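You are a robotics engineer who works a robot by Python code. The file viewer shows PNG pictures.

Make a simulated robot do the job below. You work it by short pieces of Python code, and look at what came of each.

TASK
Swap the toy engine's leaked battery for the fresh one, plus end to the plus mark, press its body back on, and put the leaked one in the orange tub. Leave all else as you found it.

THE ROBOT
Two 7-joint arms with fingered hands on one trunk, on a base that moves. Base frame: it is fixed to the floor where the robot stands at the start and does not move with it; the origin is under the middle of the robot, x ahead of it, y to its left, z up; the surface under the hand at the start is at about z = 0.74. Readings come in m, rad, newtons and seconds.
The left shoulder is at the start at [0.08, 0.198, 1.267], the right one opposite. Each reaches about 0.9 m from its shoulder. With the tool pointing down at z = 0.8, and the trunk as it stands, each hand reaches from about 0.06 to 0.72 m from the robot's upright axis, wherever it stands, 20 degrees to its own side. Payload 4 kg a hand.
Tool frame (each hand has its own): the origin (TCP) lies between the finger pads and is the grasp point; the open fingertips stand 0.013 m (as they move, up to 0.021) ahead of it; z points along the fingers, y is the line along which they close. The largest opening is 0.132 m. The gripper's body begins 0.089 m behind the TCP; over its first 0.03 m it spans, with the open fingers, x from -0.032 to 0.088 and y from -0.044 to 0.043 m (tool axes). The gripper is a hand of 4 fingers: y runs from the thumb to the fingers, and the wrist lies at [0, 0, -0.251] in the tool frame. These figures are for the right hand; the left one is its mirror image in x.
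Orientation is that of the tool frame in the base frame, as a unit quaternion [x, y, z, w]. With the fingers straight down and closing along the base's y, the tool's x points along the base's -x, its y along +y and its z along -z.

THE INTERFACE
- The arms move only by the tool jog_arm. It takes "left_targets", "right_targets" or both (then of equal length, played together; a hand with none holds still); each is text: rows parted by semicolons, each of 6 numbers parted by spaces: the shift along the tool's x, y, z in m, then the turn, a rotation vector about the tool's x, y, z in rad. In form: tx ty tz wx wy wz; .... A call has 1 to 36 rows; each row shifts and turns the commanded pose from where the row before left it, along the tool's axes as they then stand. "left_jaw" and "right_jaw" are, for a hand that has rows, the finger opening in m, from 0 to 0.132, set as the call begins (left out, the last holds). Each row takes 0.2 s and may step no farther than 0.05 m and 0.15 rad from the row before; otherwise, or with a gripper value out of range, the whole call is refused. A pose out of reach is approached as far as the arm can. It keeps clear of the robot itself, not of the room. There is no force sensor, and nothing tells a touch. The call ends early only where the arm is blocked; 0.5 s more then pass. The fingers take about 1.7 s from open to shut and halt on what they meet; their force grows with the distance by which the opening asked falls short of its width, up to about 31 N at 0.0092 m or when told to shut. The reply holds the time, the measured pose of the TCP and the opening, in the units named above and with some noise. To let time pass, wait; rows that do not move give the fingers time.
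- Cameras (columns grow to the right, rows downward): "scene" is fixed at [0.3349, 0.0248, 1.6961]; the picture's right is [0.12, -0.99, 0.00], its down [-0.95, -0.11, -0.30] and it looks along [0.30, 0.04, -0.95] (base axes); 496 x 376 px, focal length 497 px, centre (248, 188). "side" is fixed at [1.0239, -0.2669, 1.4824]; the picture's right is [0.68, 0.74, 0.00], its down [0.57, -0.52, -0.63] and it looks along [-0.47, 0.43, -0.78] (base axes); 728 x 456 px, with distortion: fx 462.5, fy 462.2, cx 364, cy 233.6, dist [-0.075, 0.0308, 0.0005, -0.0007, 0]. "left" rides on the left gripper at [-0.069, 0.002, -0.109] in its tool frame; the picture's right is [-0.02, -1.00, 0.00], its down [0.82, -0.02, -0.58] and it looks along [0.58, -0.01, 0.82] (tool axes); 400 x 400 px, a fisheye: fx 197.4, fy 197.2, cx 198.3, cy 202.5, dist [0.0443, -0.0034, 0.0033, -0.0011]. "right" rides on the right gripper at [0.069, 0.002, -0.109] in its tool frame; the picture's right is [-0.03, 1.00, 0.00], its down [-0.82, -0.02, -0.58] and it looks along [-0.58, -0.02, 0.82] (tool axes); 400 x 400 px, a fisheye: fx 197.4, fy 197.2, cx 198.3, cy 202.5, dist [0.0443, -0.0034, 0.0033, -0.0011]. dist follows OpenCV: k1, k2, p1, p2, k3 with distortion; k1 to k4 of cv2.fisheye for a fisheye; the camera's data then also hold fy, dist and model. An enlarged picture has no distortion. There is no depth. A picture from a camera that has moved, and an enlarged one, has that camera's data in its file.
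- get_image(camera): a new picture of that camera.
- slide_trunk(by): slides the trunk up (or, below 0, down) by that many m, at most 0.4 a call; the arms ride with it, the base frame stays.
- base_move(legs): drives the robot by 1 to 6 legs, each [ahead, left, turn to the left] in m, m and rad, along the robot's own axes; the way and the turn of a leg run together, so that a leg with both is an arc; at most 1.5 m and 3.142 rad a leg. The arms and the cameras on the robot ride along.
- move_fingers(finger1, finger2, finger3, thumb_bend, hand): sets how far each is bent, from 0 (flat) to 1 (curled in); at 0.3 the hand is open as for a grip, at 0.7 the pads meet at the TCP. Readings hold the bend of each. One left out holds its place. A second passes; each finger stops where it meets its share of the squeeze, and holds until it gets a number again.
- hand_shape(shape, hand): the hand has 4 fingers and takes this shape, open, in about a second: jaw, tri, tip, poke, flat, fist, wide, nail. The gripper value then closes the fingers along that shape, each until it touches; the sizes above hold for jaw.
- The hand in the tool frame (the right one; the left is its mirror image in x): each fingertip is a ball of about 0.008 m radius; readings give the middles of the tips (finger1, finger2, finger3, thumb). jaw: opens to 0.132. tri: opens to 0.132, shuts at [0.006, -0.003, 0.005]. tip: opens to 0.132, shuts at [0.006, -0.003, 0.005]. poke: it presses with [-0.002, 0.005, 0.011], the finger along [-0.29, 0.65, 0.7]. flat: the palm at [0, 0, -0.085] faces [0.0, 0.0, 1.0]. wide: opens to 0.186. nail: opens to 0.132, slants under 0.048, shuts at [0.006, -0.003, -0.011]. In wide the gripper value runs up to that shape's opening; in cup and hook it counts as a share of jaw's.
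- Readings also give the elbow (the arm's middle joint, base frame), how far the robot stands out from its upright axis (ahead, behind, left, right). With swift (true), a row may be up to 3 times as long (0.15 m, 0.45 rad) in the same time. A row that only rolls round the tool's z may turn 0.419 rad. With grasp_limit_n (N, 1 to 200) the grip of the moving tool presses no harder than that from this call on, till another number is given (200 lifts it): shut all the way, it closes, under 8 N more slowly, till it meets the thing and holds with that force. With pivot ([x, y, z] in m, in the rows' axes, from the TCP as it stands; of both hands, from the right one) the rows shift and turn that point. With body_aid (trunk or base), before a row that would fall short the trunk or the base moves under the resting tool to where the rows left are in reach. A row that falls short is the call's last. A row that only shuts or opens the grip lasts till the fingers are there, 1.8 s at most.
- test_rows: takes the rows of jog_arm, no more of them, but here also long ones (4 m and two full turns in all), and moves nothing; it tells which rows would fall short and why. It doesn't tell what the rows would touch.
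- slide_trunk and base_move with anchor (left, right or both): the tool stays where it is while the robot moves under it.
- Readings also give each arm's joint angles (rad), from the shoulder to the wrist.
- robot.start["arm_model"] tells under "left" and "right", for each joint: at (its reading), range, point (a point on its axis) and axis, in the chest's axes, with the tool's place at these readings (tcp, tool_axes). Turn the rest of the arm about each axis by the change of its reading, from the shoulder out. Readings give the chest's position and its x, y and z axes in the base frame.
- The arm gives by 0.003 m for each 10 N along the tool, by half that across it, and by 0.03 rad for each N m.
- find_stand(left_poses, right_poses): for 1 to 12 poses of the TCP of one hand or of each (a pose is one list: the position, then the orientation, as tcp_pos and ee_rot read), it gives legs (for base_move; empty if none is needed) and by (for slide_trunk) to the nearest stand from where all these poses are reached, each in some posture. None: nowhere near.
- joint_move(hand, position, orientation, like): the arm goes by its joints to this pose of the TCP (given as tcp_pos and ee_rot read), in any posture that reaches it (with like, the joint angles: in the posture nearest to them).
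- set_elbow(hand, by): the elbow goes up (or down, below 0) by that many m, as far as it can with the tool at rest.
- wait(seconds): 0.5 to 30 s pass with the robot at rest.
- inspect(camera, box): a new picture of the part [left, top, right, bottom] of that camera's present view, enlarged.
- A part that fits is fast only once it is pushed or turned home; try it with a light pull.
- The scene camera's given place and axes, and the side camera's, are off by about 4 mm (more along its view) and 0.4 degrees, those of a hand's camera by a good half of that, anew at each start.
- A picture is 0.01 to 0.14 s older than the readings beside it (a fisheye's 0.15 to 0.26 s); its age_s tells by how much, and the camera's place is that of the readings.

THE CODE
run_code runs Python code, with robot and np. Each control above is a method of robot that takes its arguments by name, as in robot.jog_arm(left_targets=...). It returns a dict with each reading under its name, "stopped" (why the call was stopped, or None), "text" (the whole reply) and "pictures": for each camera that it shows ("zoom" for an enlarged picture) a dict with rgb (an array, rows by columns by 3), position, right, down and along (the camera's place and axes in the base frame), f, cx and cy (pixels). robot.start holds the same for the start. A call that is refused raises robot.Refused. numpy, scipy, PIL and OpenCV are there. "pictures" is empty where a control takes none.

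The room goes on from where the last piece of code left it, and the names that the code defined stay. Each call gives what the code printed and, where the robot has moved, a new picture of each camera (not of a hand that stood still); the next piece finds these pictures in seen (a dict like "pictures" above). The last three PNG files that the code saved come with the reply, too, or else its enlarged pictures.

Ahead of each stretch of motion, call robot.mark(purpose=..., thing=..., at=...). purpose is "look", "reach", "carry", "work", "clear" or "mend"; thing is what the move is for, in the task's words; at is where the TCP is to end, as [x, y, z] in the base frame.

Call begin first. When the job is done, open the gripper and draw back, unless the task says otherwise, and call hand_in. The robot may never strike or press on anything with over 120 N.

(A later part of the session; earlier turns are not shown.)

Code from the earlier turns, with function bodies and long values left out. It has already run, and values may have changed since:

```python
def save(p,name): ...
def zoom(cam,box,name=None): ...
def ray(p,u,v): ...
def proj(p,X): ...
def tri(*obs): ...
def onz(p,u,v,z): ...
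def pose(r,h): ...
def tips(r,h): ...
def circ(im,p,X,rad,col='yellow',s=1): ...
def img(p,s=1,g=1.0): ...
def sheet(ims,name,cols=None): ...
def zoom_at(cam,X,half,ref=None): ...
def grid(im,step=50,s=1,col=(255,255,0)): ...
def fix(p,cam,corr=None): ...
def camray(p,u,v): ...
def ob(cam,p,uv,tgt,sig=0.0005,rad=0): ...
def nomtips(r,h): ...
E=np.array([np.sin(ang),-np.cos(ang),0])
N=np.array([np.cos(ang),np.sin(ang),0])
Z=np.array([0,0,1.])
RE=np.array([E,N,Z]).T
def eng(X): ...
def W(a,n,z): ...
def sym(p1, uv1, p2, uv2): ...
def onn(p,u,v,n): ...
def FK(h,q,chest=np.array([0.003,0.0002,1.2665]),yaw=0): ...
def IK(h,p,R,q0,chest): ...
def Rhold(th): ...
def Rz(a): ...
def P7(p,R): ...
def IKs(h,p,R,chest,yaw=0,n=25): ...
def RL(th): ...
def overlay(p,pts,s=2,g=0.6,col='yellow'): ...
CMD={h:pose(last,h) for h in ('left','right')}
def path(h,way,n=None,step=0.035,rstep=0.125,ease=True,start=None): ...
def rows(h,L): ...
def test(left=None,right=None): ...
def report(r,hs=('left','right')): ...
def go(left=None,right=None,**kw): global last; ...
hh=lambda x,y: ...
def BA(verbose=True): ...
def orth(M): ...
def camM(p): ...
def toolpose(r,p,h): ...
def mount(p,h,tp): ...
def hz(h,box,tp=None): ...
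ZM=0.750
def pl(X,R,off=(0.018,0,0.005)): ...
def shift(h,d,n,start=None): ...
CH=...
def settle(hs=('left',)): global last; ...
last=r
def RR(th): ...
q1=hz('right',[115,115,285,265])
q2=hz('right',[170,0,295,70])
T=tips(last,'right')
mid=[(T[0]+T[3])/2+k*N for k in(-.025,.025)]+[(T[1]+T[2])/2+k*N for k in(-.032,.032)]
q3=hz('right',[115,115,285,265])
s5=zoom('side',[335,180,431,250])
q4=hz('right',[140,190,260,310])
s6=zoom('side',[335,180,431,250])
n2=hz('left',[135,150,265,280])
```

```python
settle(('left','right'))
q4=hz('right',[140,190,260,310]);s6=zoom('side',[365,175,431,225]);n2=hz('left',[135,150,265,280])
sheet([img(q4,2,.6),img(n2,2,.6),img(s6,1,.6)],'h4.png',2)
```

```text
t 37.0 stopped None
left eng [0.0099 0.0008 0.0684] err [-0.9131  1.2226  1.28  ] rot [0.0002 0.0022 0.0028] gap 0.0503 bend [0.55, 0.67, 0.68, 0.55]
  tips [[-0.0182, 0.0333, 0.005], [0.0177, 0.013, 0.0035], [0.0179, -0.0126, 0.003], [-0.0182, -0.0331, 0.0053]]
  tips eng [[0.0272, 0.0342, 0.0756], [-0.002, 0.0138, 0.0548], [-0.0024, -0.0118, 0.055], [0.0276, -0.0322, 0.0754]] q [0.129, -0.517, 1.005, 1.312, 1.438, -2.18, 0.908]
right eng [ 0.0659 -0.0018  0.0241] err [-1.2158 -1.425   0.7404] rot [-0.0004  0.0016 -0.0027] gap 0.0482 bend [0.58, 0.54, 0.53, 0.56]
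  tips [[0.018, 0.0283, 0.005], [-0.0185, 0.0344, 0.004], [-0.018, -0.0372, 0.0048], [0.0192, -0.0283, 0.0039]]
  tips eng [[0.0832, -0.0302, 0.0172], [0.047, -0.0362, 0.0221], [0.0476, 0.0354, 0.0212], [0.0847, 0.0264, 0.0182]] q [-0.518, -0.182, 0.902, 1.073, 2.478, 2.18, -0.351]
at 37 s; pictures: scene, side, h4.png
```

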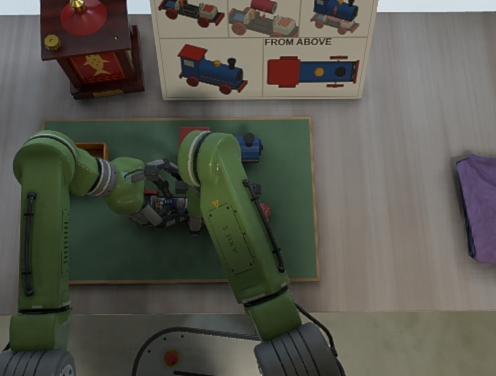

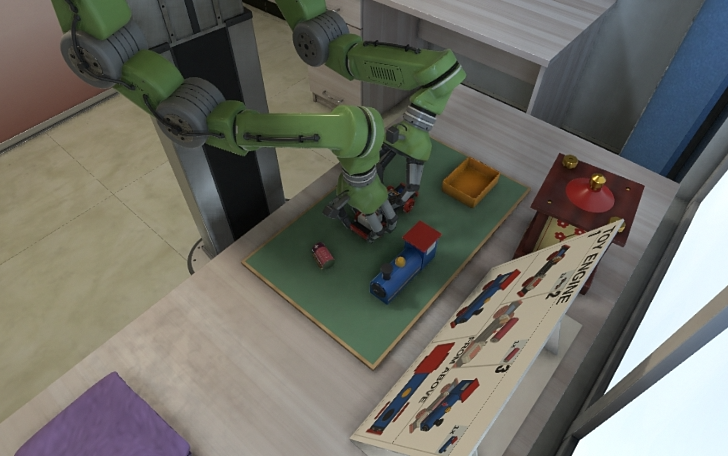

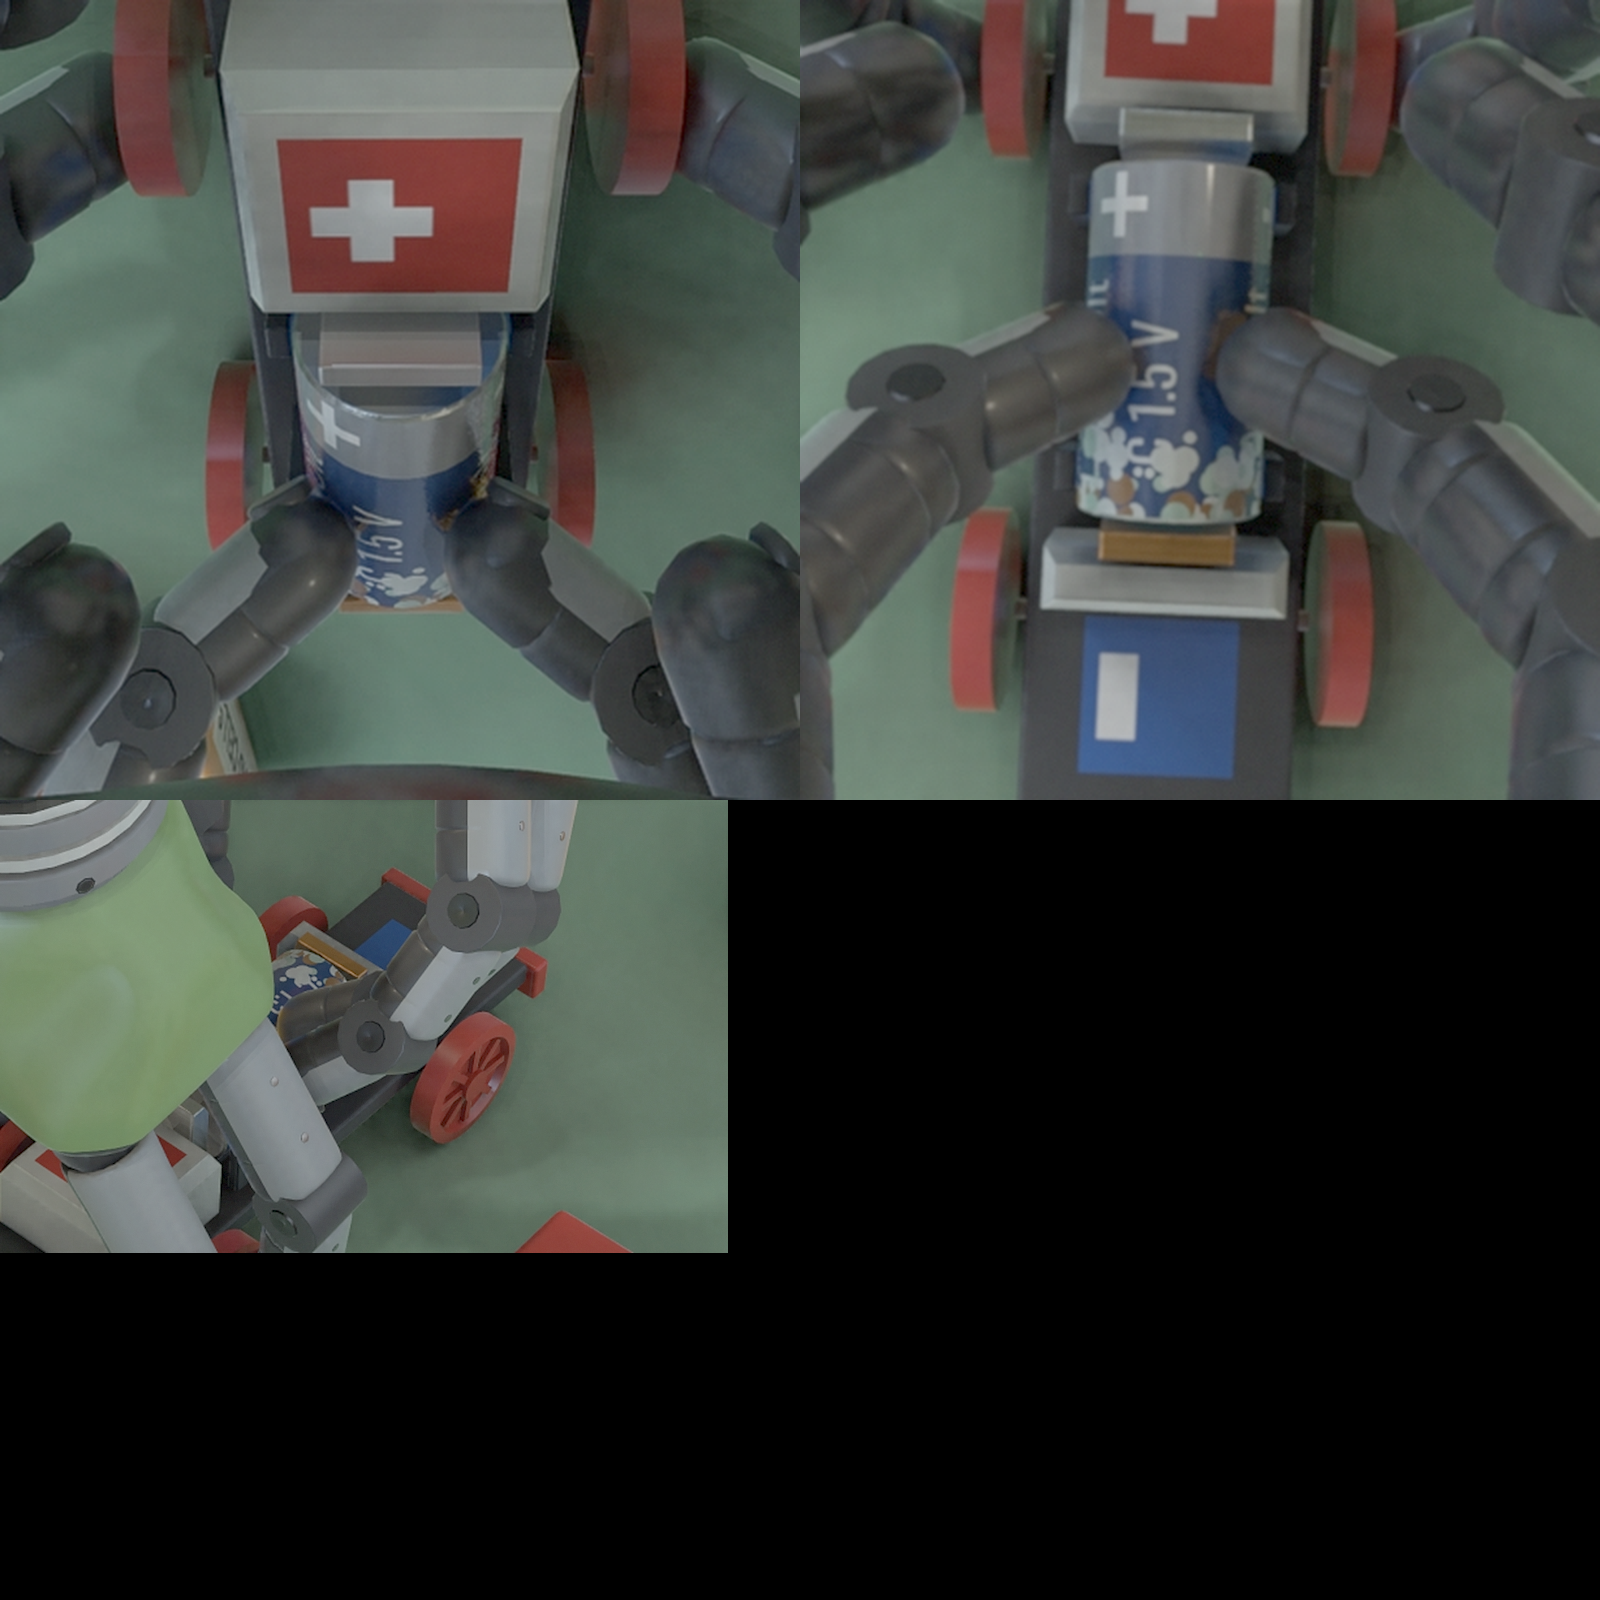

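```python
tgt=(CMD['left'][0]+RE@np.array([0.003,-0.0003,-0.0195]),CMD['left'][1])
robot.mark(purpose="mend",thing="leaked battery: grip it lower after the tips slid off",at=tgt[0].round(4).tolist())
r=robot.move_fingers(finger2=0.58,finger3=0.58,hand='left');last=r;report(r,['left'])
r=go(path('left',[tgt],n=3),None)
```

```text
t 38.5 stopped None
left eng [ 0.0117 -0.0009  0.068 ] err [ 0.8801 -0.5194  0.88  ] rot [-0.001   0.0037  0.0024] gap 0.0503 bend [0.55, 0.57, 0.57, 0.55]
  tips [[-0.0182, 0.0333, 0.005], [0.0185, 0.0288, 0.0056], [0.0186, -0.0294, 0.0052], [-0.0182, -0.0331, 0.0053]]
  tips eng [[0.0291, 0.0324, 0.0752], [0.0004, 0.0278, 0.0522], [0.0002, -0.0304, 0.0525], [0.0294, -0.034, 0.075]] q [0.127, -0.517, 1.004, 1.312, 1.436, -2.18, 0.908]
t 39.4 stopped None
left eng [ 0.0145 -0.0016  0.0471] err [ 0.7185 -0.8855 -0.52  ] rot [-0.0025  0.0024  0.0019] gap 0.0503 bend [0.55, 0.57, 0.57, 0.55]
  tips [[-0.0182, 0.0333, 0.005], [0.0185, 0.0288, 0.0056], [0.0186, -0.0294, 0.0052], [-0.0182, -0.0331, 0.0053]]
  tips eng [[0.0319, 0.0318, 0.0542], [0.0033, 0.0272, 0.0313], [0.0031, -0.031, 0.0317], [0.0322, -0.0346, 0.0542]] q [0.119, -0.499, 0.949, 1.288, 1.381, -2.094, 0.827]
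right eng [ 0.0657 -0.0016  0.0243] err [-1.3887 -1.2012  0.9404] rot [-0.0002  0.0045 -0.0012] gap 0.0483 bend [0.58, 0.54, 0.53, 0.56]
  tips [[0.018, 0.0283, 0.005], [-0.0185, 0.0344, 0.004], [-0.018, -0.0372, 0.0048], [0.0192, -0.0283, 0.0039]]
  tips eng [[0.0831, -0.0299, 0.0174], [0.0469, -0.036, 0.0223], [0.0474, 0.0356, 0.0215], [0.0844, 0.0267, 0.0183]] q [-0.518, -0.183, 0.901, 1.061, 2.492, 2.155, -0.339]
at 39 s; pictures: scene, left, side
```

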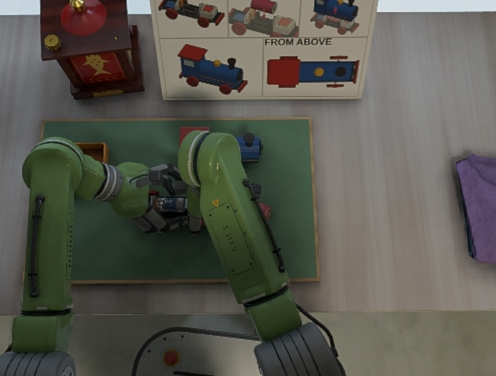

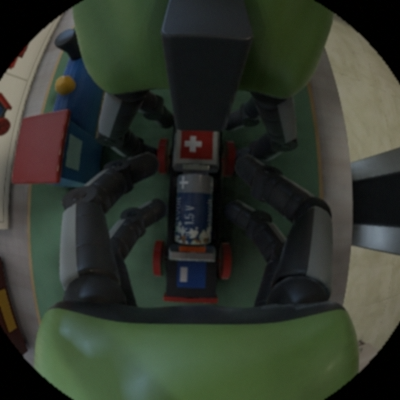

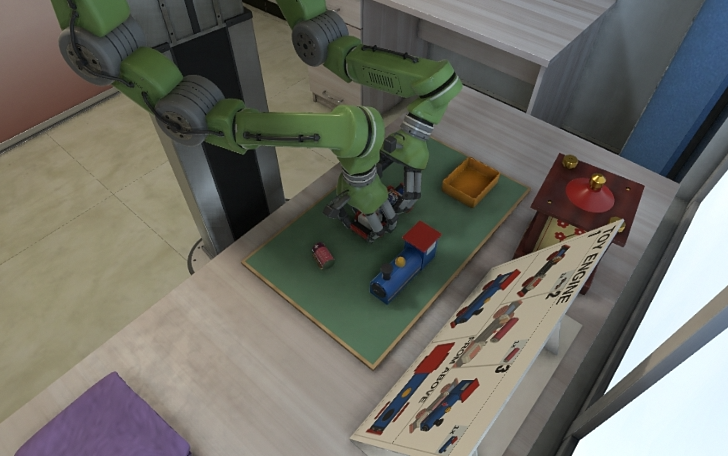

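```python
settle(('left',))
q4=hz('right',[145,205,255,315]);s6=fix(zoom('side',[368,183,428,221]),'side');n2=hz('left',[135,150,265,280])
T=tips(last,'left')
dk=[W(a,n-0.0008,0.024) for a in (-.01,0,.01) for n in(-.0215,.0215)]
i1=overlay(q4,dk);circ(i1,q4,T,0.008,s=2);i2=overlay(n2,dk+[W(*v)+0.002*E for v in CH.values()]);circ(i2,n2,T,.008,s=2);i3=overlay(s6,dk);circ(i3,s6,T,.008,s=2)
sheet([i1,i2],'h4.png');sheet([i3],'h5.png')
```

```text
t 39.9 stopped None
left eng [ 0.0144 -0.0017  0.0473] err [ 0.6066 -0.9719 -0.32  ] rot [-0.001   0.0037  0.0024] gap 0.0503 bend [0.55, 0.57, 0.57, 0.55]
  tips [[-0.0182, 0.0333, 0.005], [0.0185, 0.0288, 0.0056], [0.0186, -0.0294, 0.0052], [-0.0182, -0.0331, 0.0053]]
  tips eng [[0.0318, 0.0317, 0.0545], [0.0032, 0.0271, 0.0315], [0.003, -0.0311, 0.0318], [0.0321, -0.0347, 0.0543]] q [0.119, -0.501, 0.949, 1.29, 1.381, -2.094, 0.826]
at 40 s; pictures: scene, side, h4.png, h5.png
```

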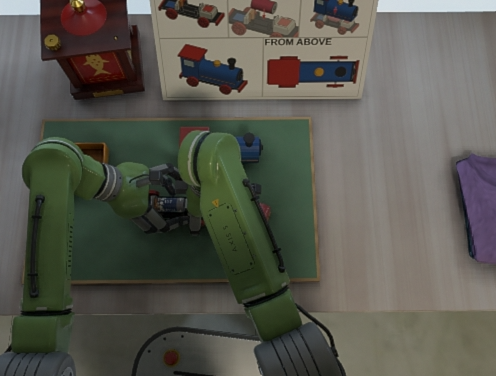

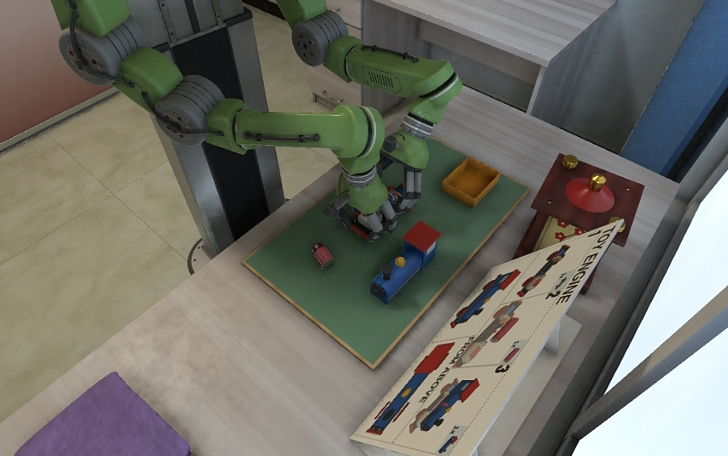

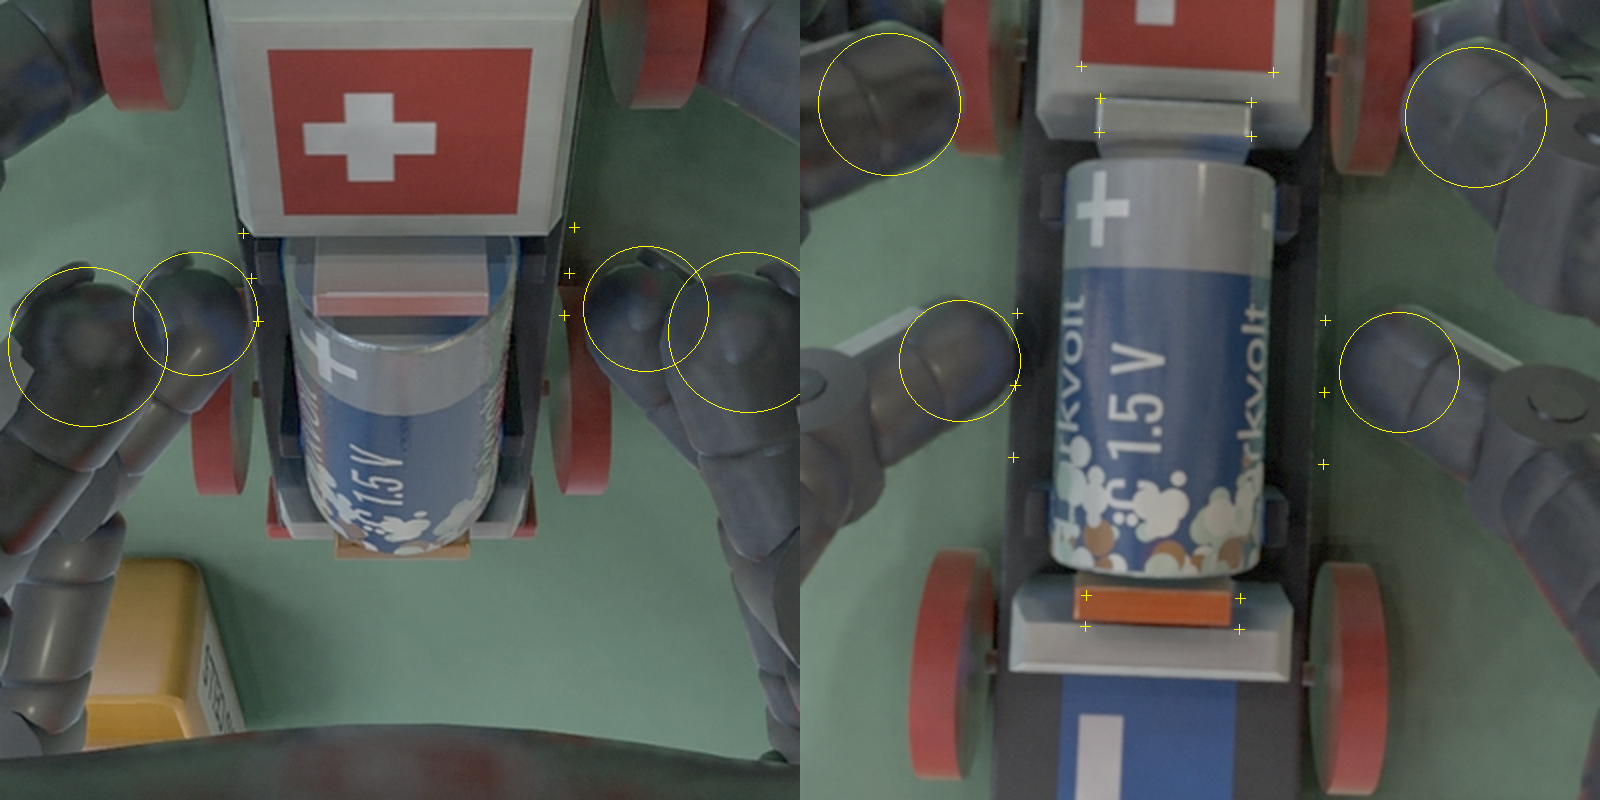

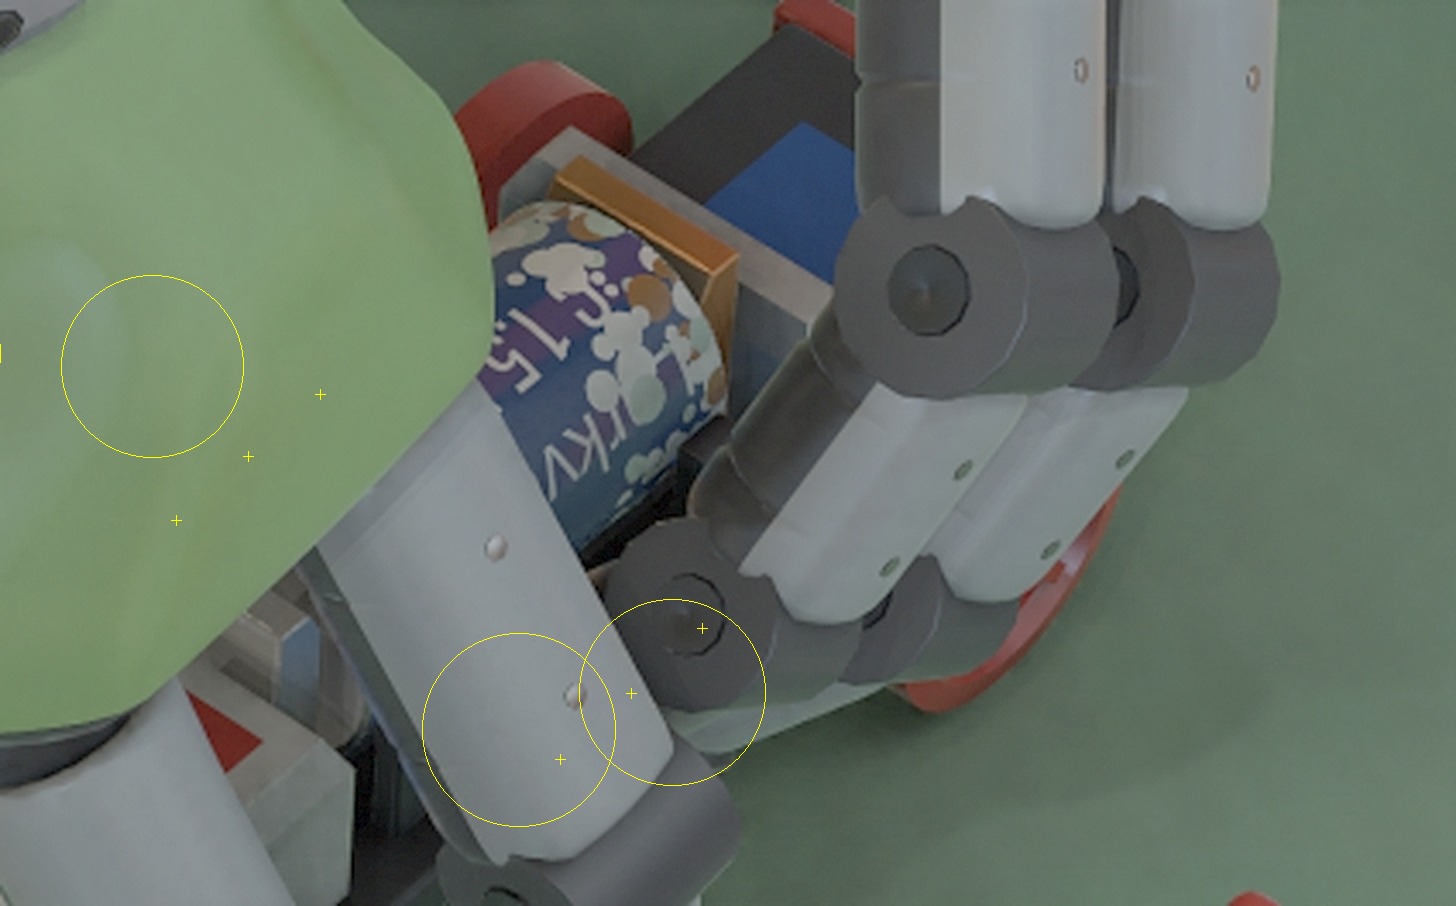

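```python
r=robot.move_fingers(finger2=0.8,finger3=0.8,hand='left');last=r;report(r,['left'])
T=np.array(r['left_fingertips'])
if 0.028<T[1,1]-T[2,1]<0.041:
    robot.mark(purpose="work",thing="leaked battery: pull it out of the cradle",at=(CMD['left'][0]+[0,0,.012]).round(4).tolist())
    r=go(shift('left',[0,0,.012],4),None);settle(('left','right'))
q4=hz('right',[140,190,260,310]);s6=zoom('side',[365,175,431,225]);n2=hz('left',[135,150,265,280])
sheet([img(q4,2,.6),img(n2,2,.6),img(s6,1,.6)],'h4.png',2)
```

```text
t 41.0 stopped None
left eng [ 0.0146 -0.0013  0.0474] err [ 0.7566 -0.5879 -0.22  ] rot [0.0055 0.0019 0.0047] gap 0.0503 bend [0.55, 0.61, 0.65, 0.55]
  tips [[-0.0182, 0.0333, 0.005], [0.0181, 0.0232, 0.0052], [0.0189, -0.0173, 0.0027], [-0.0182, -0.0331, 0.0053]]
  tips eng [[0.0318, 0.0321, 0.0548], [0.0034, 0.0219, 0.0323], [0.0014, -0.0186, 0.0336], [0.0323, -0.0343, 0.0542]] q [0.119, -0.503, 0.948, 1.293, 1.375, -2.087, 0.82]
t 42.1 stopped None
left eng [ 0.0156 -0.0013  0.0574] err [ 1.7612 -0.6158 -2.22  ] rot [-0.0039  0.0012  0.0014] gap 0.0503 bend [0.55, 0.63, 0.66, 0.55]
  tips [[-0.0182, 0.0333, 0.005], [0.0177, 0.0207, 0.0054], [0.0181, -0.0158, 0.0027], [-0.0182, -0.0331, 0.0053]]
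  tips eng [[0.0329, 0.032, 0.0645], [0.0049, 0.0193, 0.0422], [0.003, -0.0172, 0.0442], [0.0332, -0.0344, 0.0645]] q [0.119, -0.513, 0.979, 1.293, 1.4, -2.122, 0.857]
right eng [ 0.0649 -0.0006  0.0262] err [-2.2663 -0.1814  2.8404] rot [ 0.003   0.0128 -0.0042] gap 0.0482 bend [0.58, 0.54, 0.53, 0.56]
  tips [[0.018, 0.0283, 0.005], [-0.0177, 0.0352, 0.0033], [-0.0176, -0.0357, 0.0041], [0.0183, -0.0281, 0.0036]]
  tips eng [[0.082, -0.0289, 0.019], [0.0467, -0.0357, 0.0249], [0.0471, 0.0352, 0.0243], [0.0827, 0.0275, 0.0206]] q [-0.515, -0.183, 0.904, 1.065, 2.498, 2.157, -0.342]
t 42.6 stopped None
left eng [ 0.0157 -0.0011  0.0577] err [ 1.8858 -0.4301 -1.92  ] rot [-0.0026 -0.0003  0.0018] gap 0.0503 bend [0.55, 0.63, 0.66, 0.55]
  tips [[-0.0182, 0.0333, 0.005], [0.0177, 0.0207, 0.0054], [0.0181, -0.0158, 0.0027], [-0.0182, -0.0331, 0.0053]]
  tips eng [[0.033, 0.0322, 0.0649], [0.005, 0.0195, 0.0425], [0.0031, -0.017, 0.0445], [0.0334, -0.0342, 0.0648]] q [0.119, -0.511, 0.981, 1.293, 1.401, -2.122, 0.859]
right eng [ 0.065  -0.0005  0.0263] err [-2.1544 -0.0949  2.9404] rot [0.0018 0.0114 0.0015] gap 0.0482 bend [0.58, 0.54, 0.53, 0.56]
  tips [[0.018, 0.0283, 0.005], [-0.0177, 0.0352, 0.0033], [-0.0184, -0.037, 0.0041], [0.0183, -0.0281, 0.0036]]
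  tips eng [[0.0823, -0.0287, 0.0192], [0.0471, -0.0357, 0.025], [0.0462, 0.0365, 0.0244], [0.0827, 0.0276, 0.0207]] q [-0.515, -0.185, 0.904, 1.066, 2.499, 2.157, -0.342]
at 43 s; pictures: scene, left, side, h4.png
```

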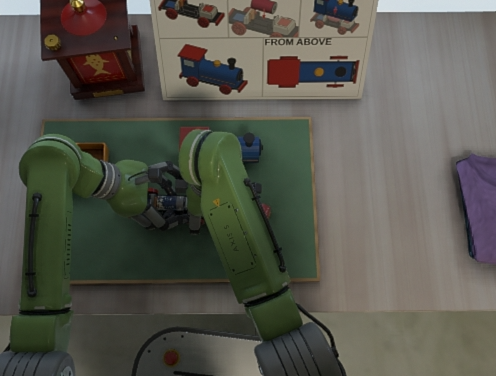

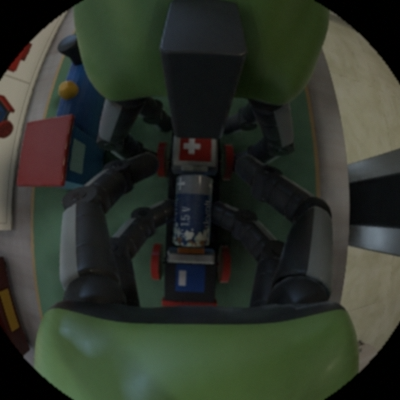

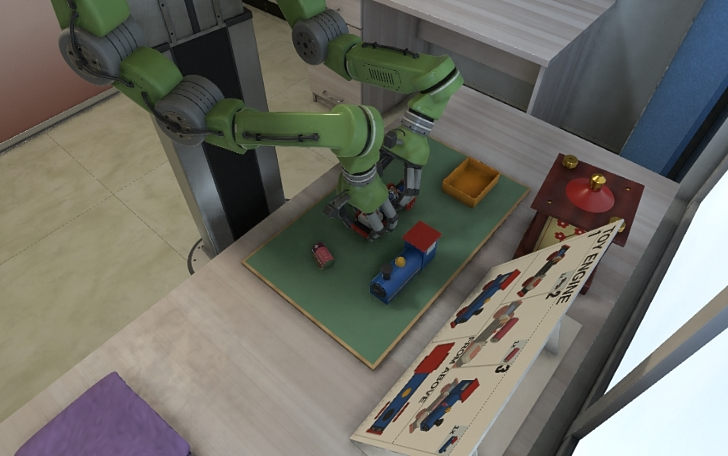

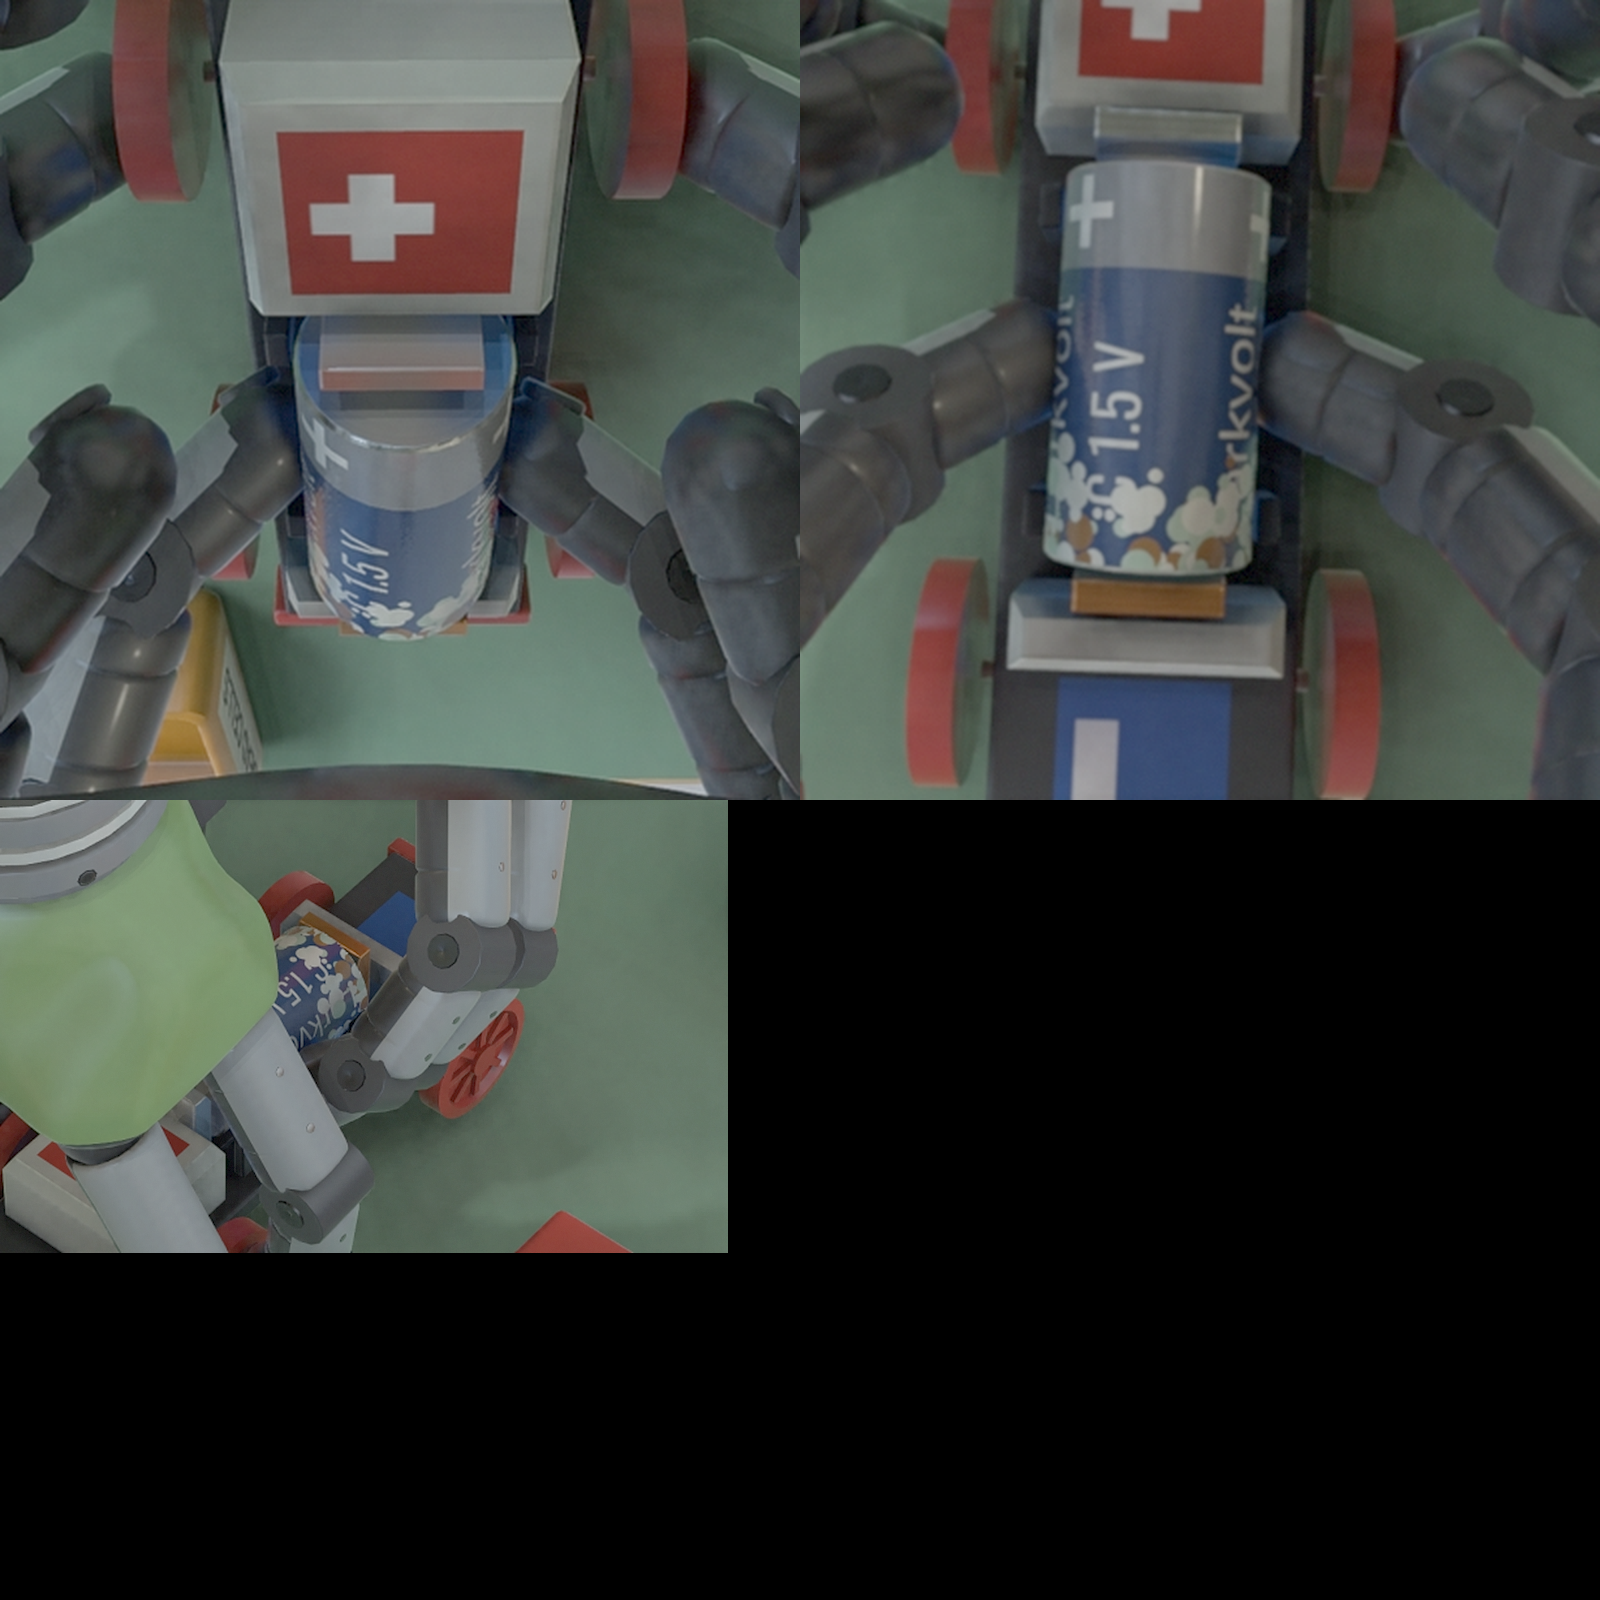

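```python
WOFF=np.array([-0.018,0,0.004]);Xw=CMD['right'][0]+CMD['right'][1]@WOFF
Rp=[pl(Xw-Z*0.0004*min(i,4),RR(6-0.5*min(i,4)),WOFF) for i in range(1,5)]
robot.mark(purpose="work",thing="leaked battery: pull it out of the cradle",at=(CMD['left'][0]+[0,0,.010]).round(4).tolist())
r=go(shift('left',[-0.001,0,.010],4),Rp);settle(('left','right'))
q4=hz('right',[140,190,260,310]);s6=zoom('side',[365,175,431,225]);n2=hz('left',[135,150,265,280])
sheet([img(q4,2,.6),img(n2,2,.6),img(s6,1,.6)],'h4.png',2)
```

```text
t 43.9 stopped None
left eng [ 0.0142 -0.0002  0.0705] err [1.3877 0.4675 0.88  ] rot [-0.0005 -0.0009  0.0042] gap 0.0503 bend [0.55, 0.63, 0.66, 0.55]
  tips [[-0.0182, 0.0333, 0.005], [0.0177, 0.0207, 0.0054], [0.0187, -0.0159, 0.0016], [-0.0182, -0.0331, 0.0053]]
  tips eng [[0.0315, 0.0331, 0.0778], [0.0035, 0.0204, 0.0553], [0.0005, -0.0162, 0.0577], [0.0319, -0.0333, 0.0776]] q [0.122, -0.522, 1.012, 1.297, 1.422, -2.155, 0.89]
right eng [ 0.0664 -0.002   0.0244] err [-0.6482 -1.5877  2.0023] rot [0.0008 0.0081 0.0029] gap 0.0482 bend [0.58, 0.54, 0.53, 0.56]
  tips [[0.018, 0.0283, 0.005], [-0.0177, 0.0352, 0.0033], [-0.0184, -0.037, 0.0041], [0.0183, -0.0281, 0.0036]]
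  tips eng [[0.084, -0.0302, 0.018], [0.0486, -0.0372, 0.0225], [0.0476, 0.035, 0.0218], [0.0843, 0.0262, 0.0194]] q [-0.531, -0.176, 0.906, 1.047, 2.459, 2.166, -0.34]
t 44.4 stopped None
left eng [ 0.0142 -0.0002  0.0705] err [1.3877 0.4675 0.88  ] rot [-0.0005 -0.0009  0.0042] gap 0.0503 bend [0.55, 0.63, 0.66, 0.55]
  tips [[-0.0182, 0.0333, 0.005], [0.0177, 0.0207, 0.0054], [0.0187, -0.0159, 0.0016], [-0.0182, -0.0331, 0.0053]]
  tips eng [[0.0315, 0.0331, 0.0778], [0.0035, 0.0204, 0.0553], [0.0005, -0.0162, 0.0577], [0.0319, -0.0333, 0.0776]] q [0.122, -0.522, 1.012, 1.297, 1.422, -2.155, 0.89]
right eng [ 0.0664 -0.0021  0.0244] err [-0.6609 -1.6869  2.0023] rot [-0.0022  0.0083 -0.0027] gap 0.0482 bend [0.58, 0.54, 0.53, 0.56]
  tips [[0.018, 0.0283, 0.005], [-0.0177, 0.0352, 0.0033], [-0.0184, -0.037, 0.0041], [0.0183, -0.0281, 0.0036]]
  tips eng [[0.0839, -0.0304, 0.0181], [0.0484, -0.0372, 0.0226], [0.0478, 0.035, 0.0217], [0.0844, 0.026, 0.0193]] q [-0.532, -0.175, 0.906, 1.045, 2.456, 2.168, -0.339]
at 44 s; pictures: scene, right, left, side, h4.png
```

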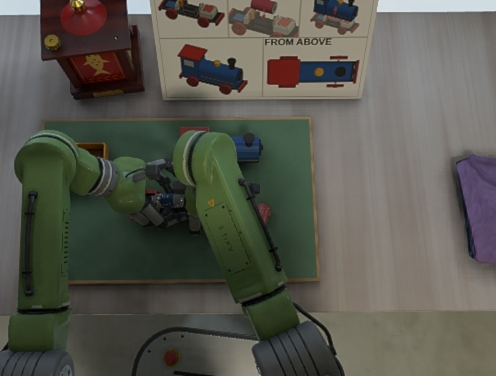

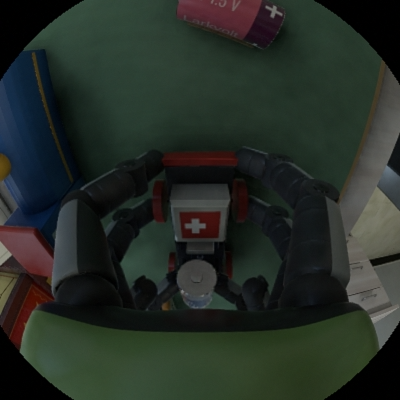

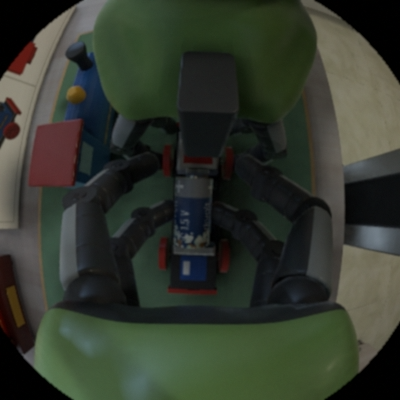

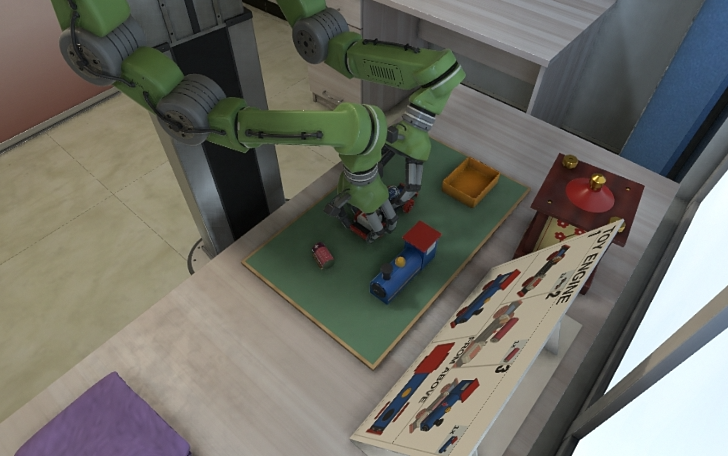

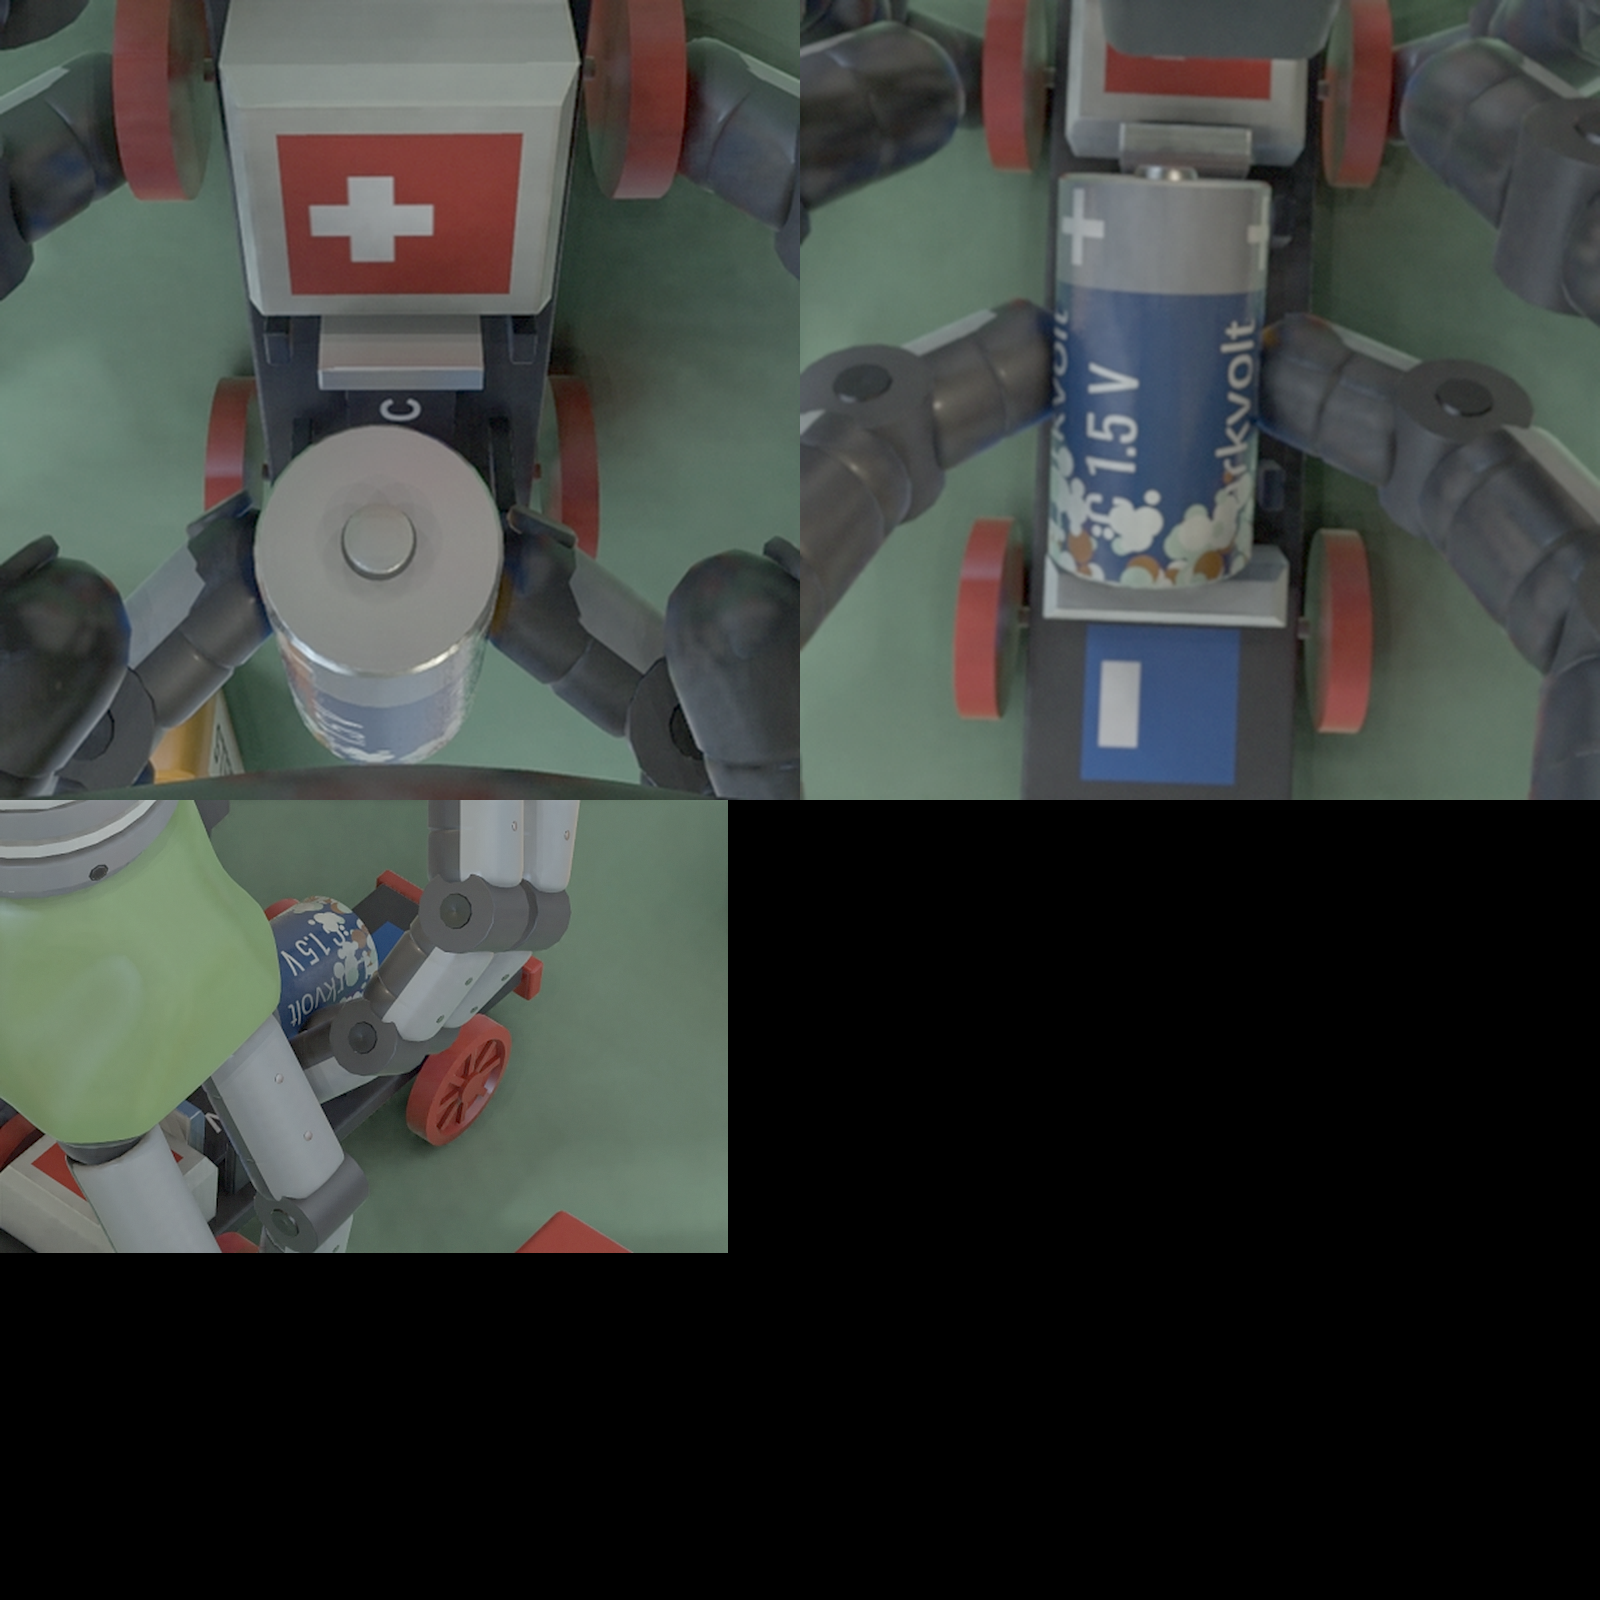

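```python
n3=hz('left',[60,130,340,330]);im=grid(img(n3,3,.55),25,3);sheet([im],'i1.png')
tp=toolpose(last,zoom('left',[135,150,265,280]),'left')
def onx(p,u,v,x):
    o,d=ray(p,u,v);o=tp[1].T@(o-tp[0]);d=tp[1].T@d;return o+d*(x-o[0])/d[0]
print(onx(n2,*hh(862,382),0.009),onx(n2,*hh(1465,397),0.009))
print('battery ends',[onx(n2,*hh(*q),0.018) for q in ((1165,178),(1150,570))])
```

```text
[ 0.009   0.0357 -0.0117] [ 0.009  -0.033  -0.0124]
battery ends [array([0.018 , 0.0021, 0.0556]), array([ 0.018 ,  0.0024, -0.031 ])]
at 44 s; pictures: i1.png
```

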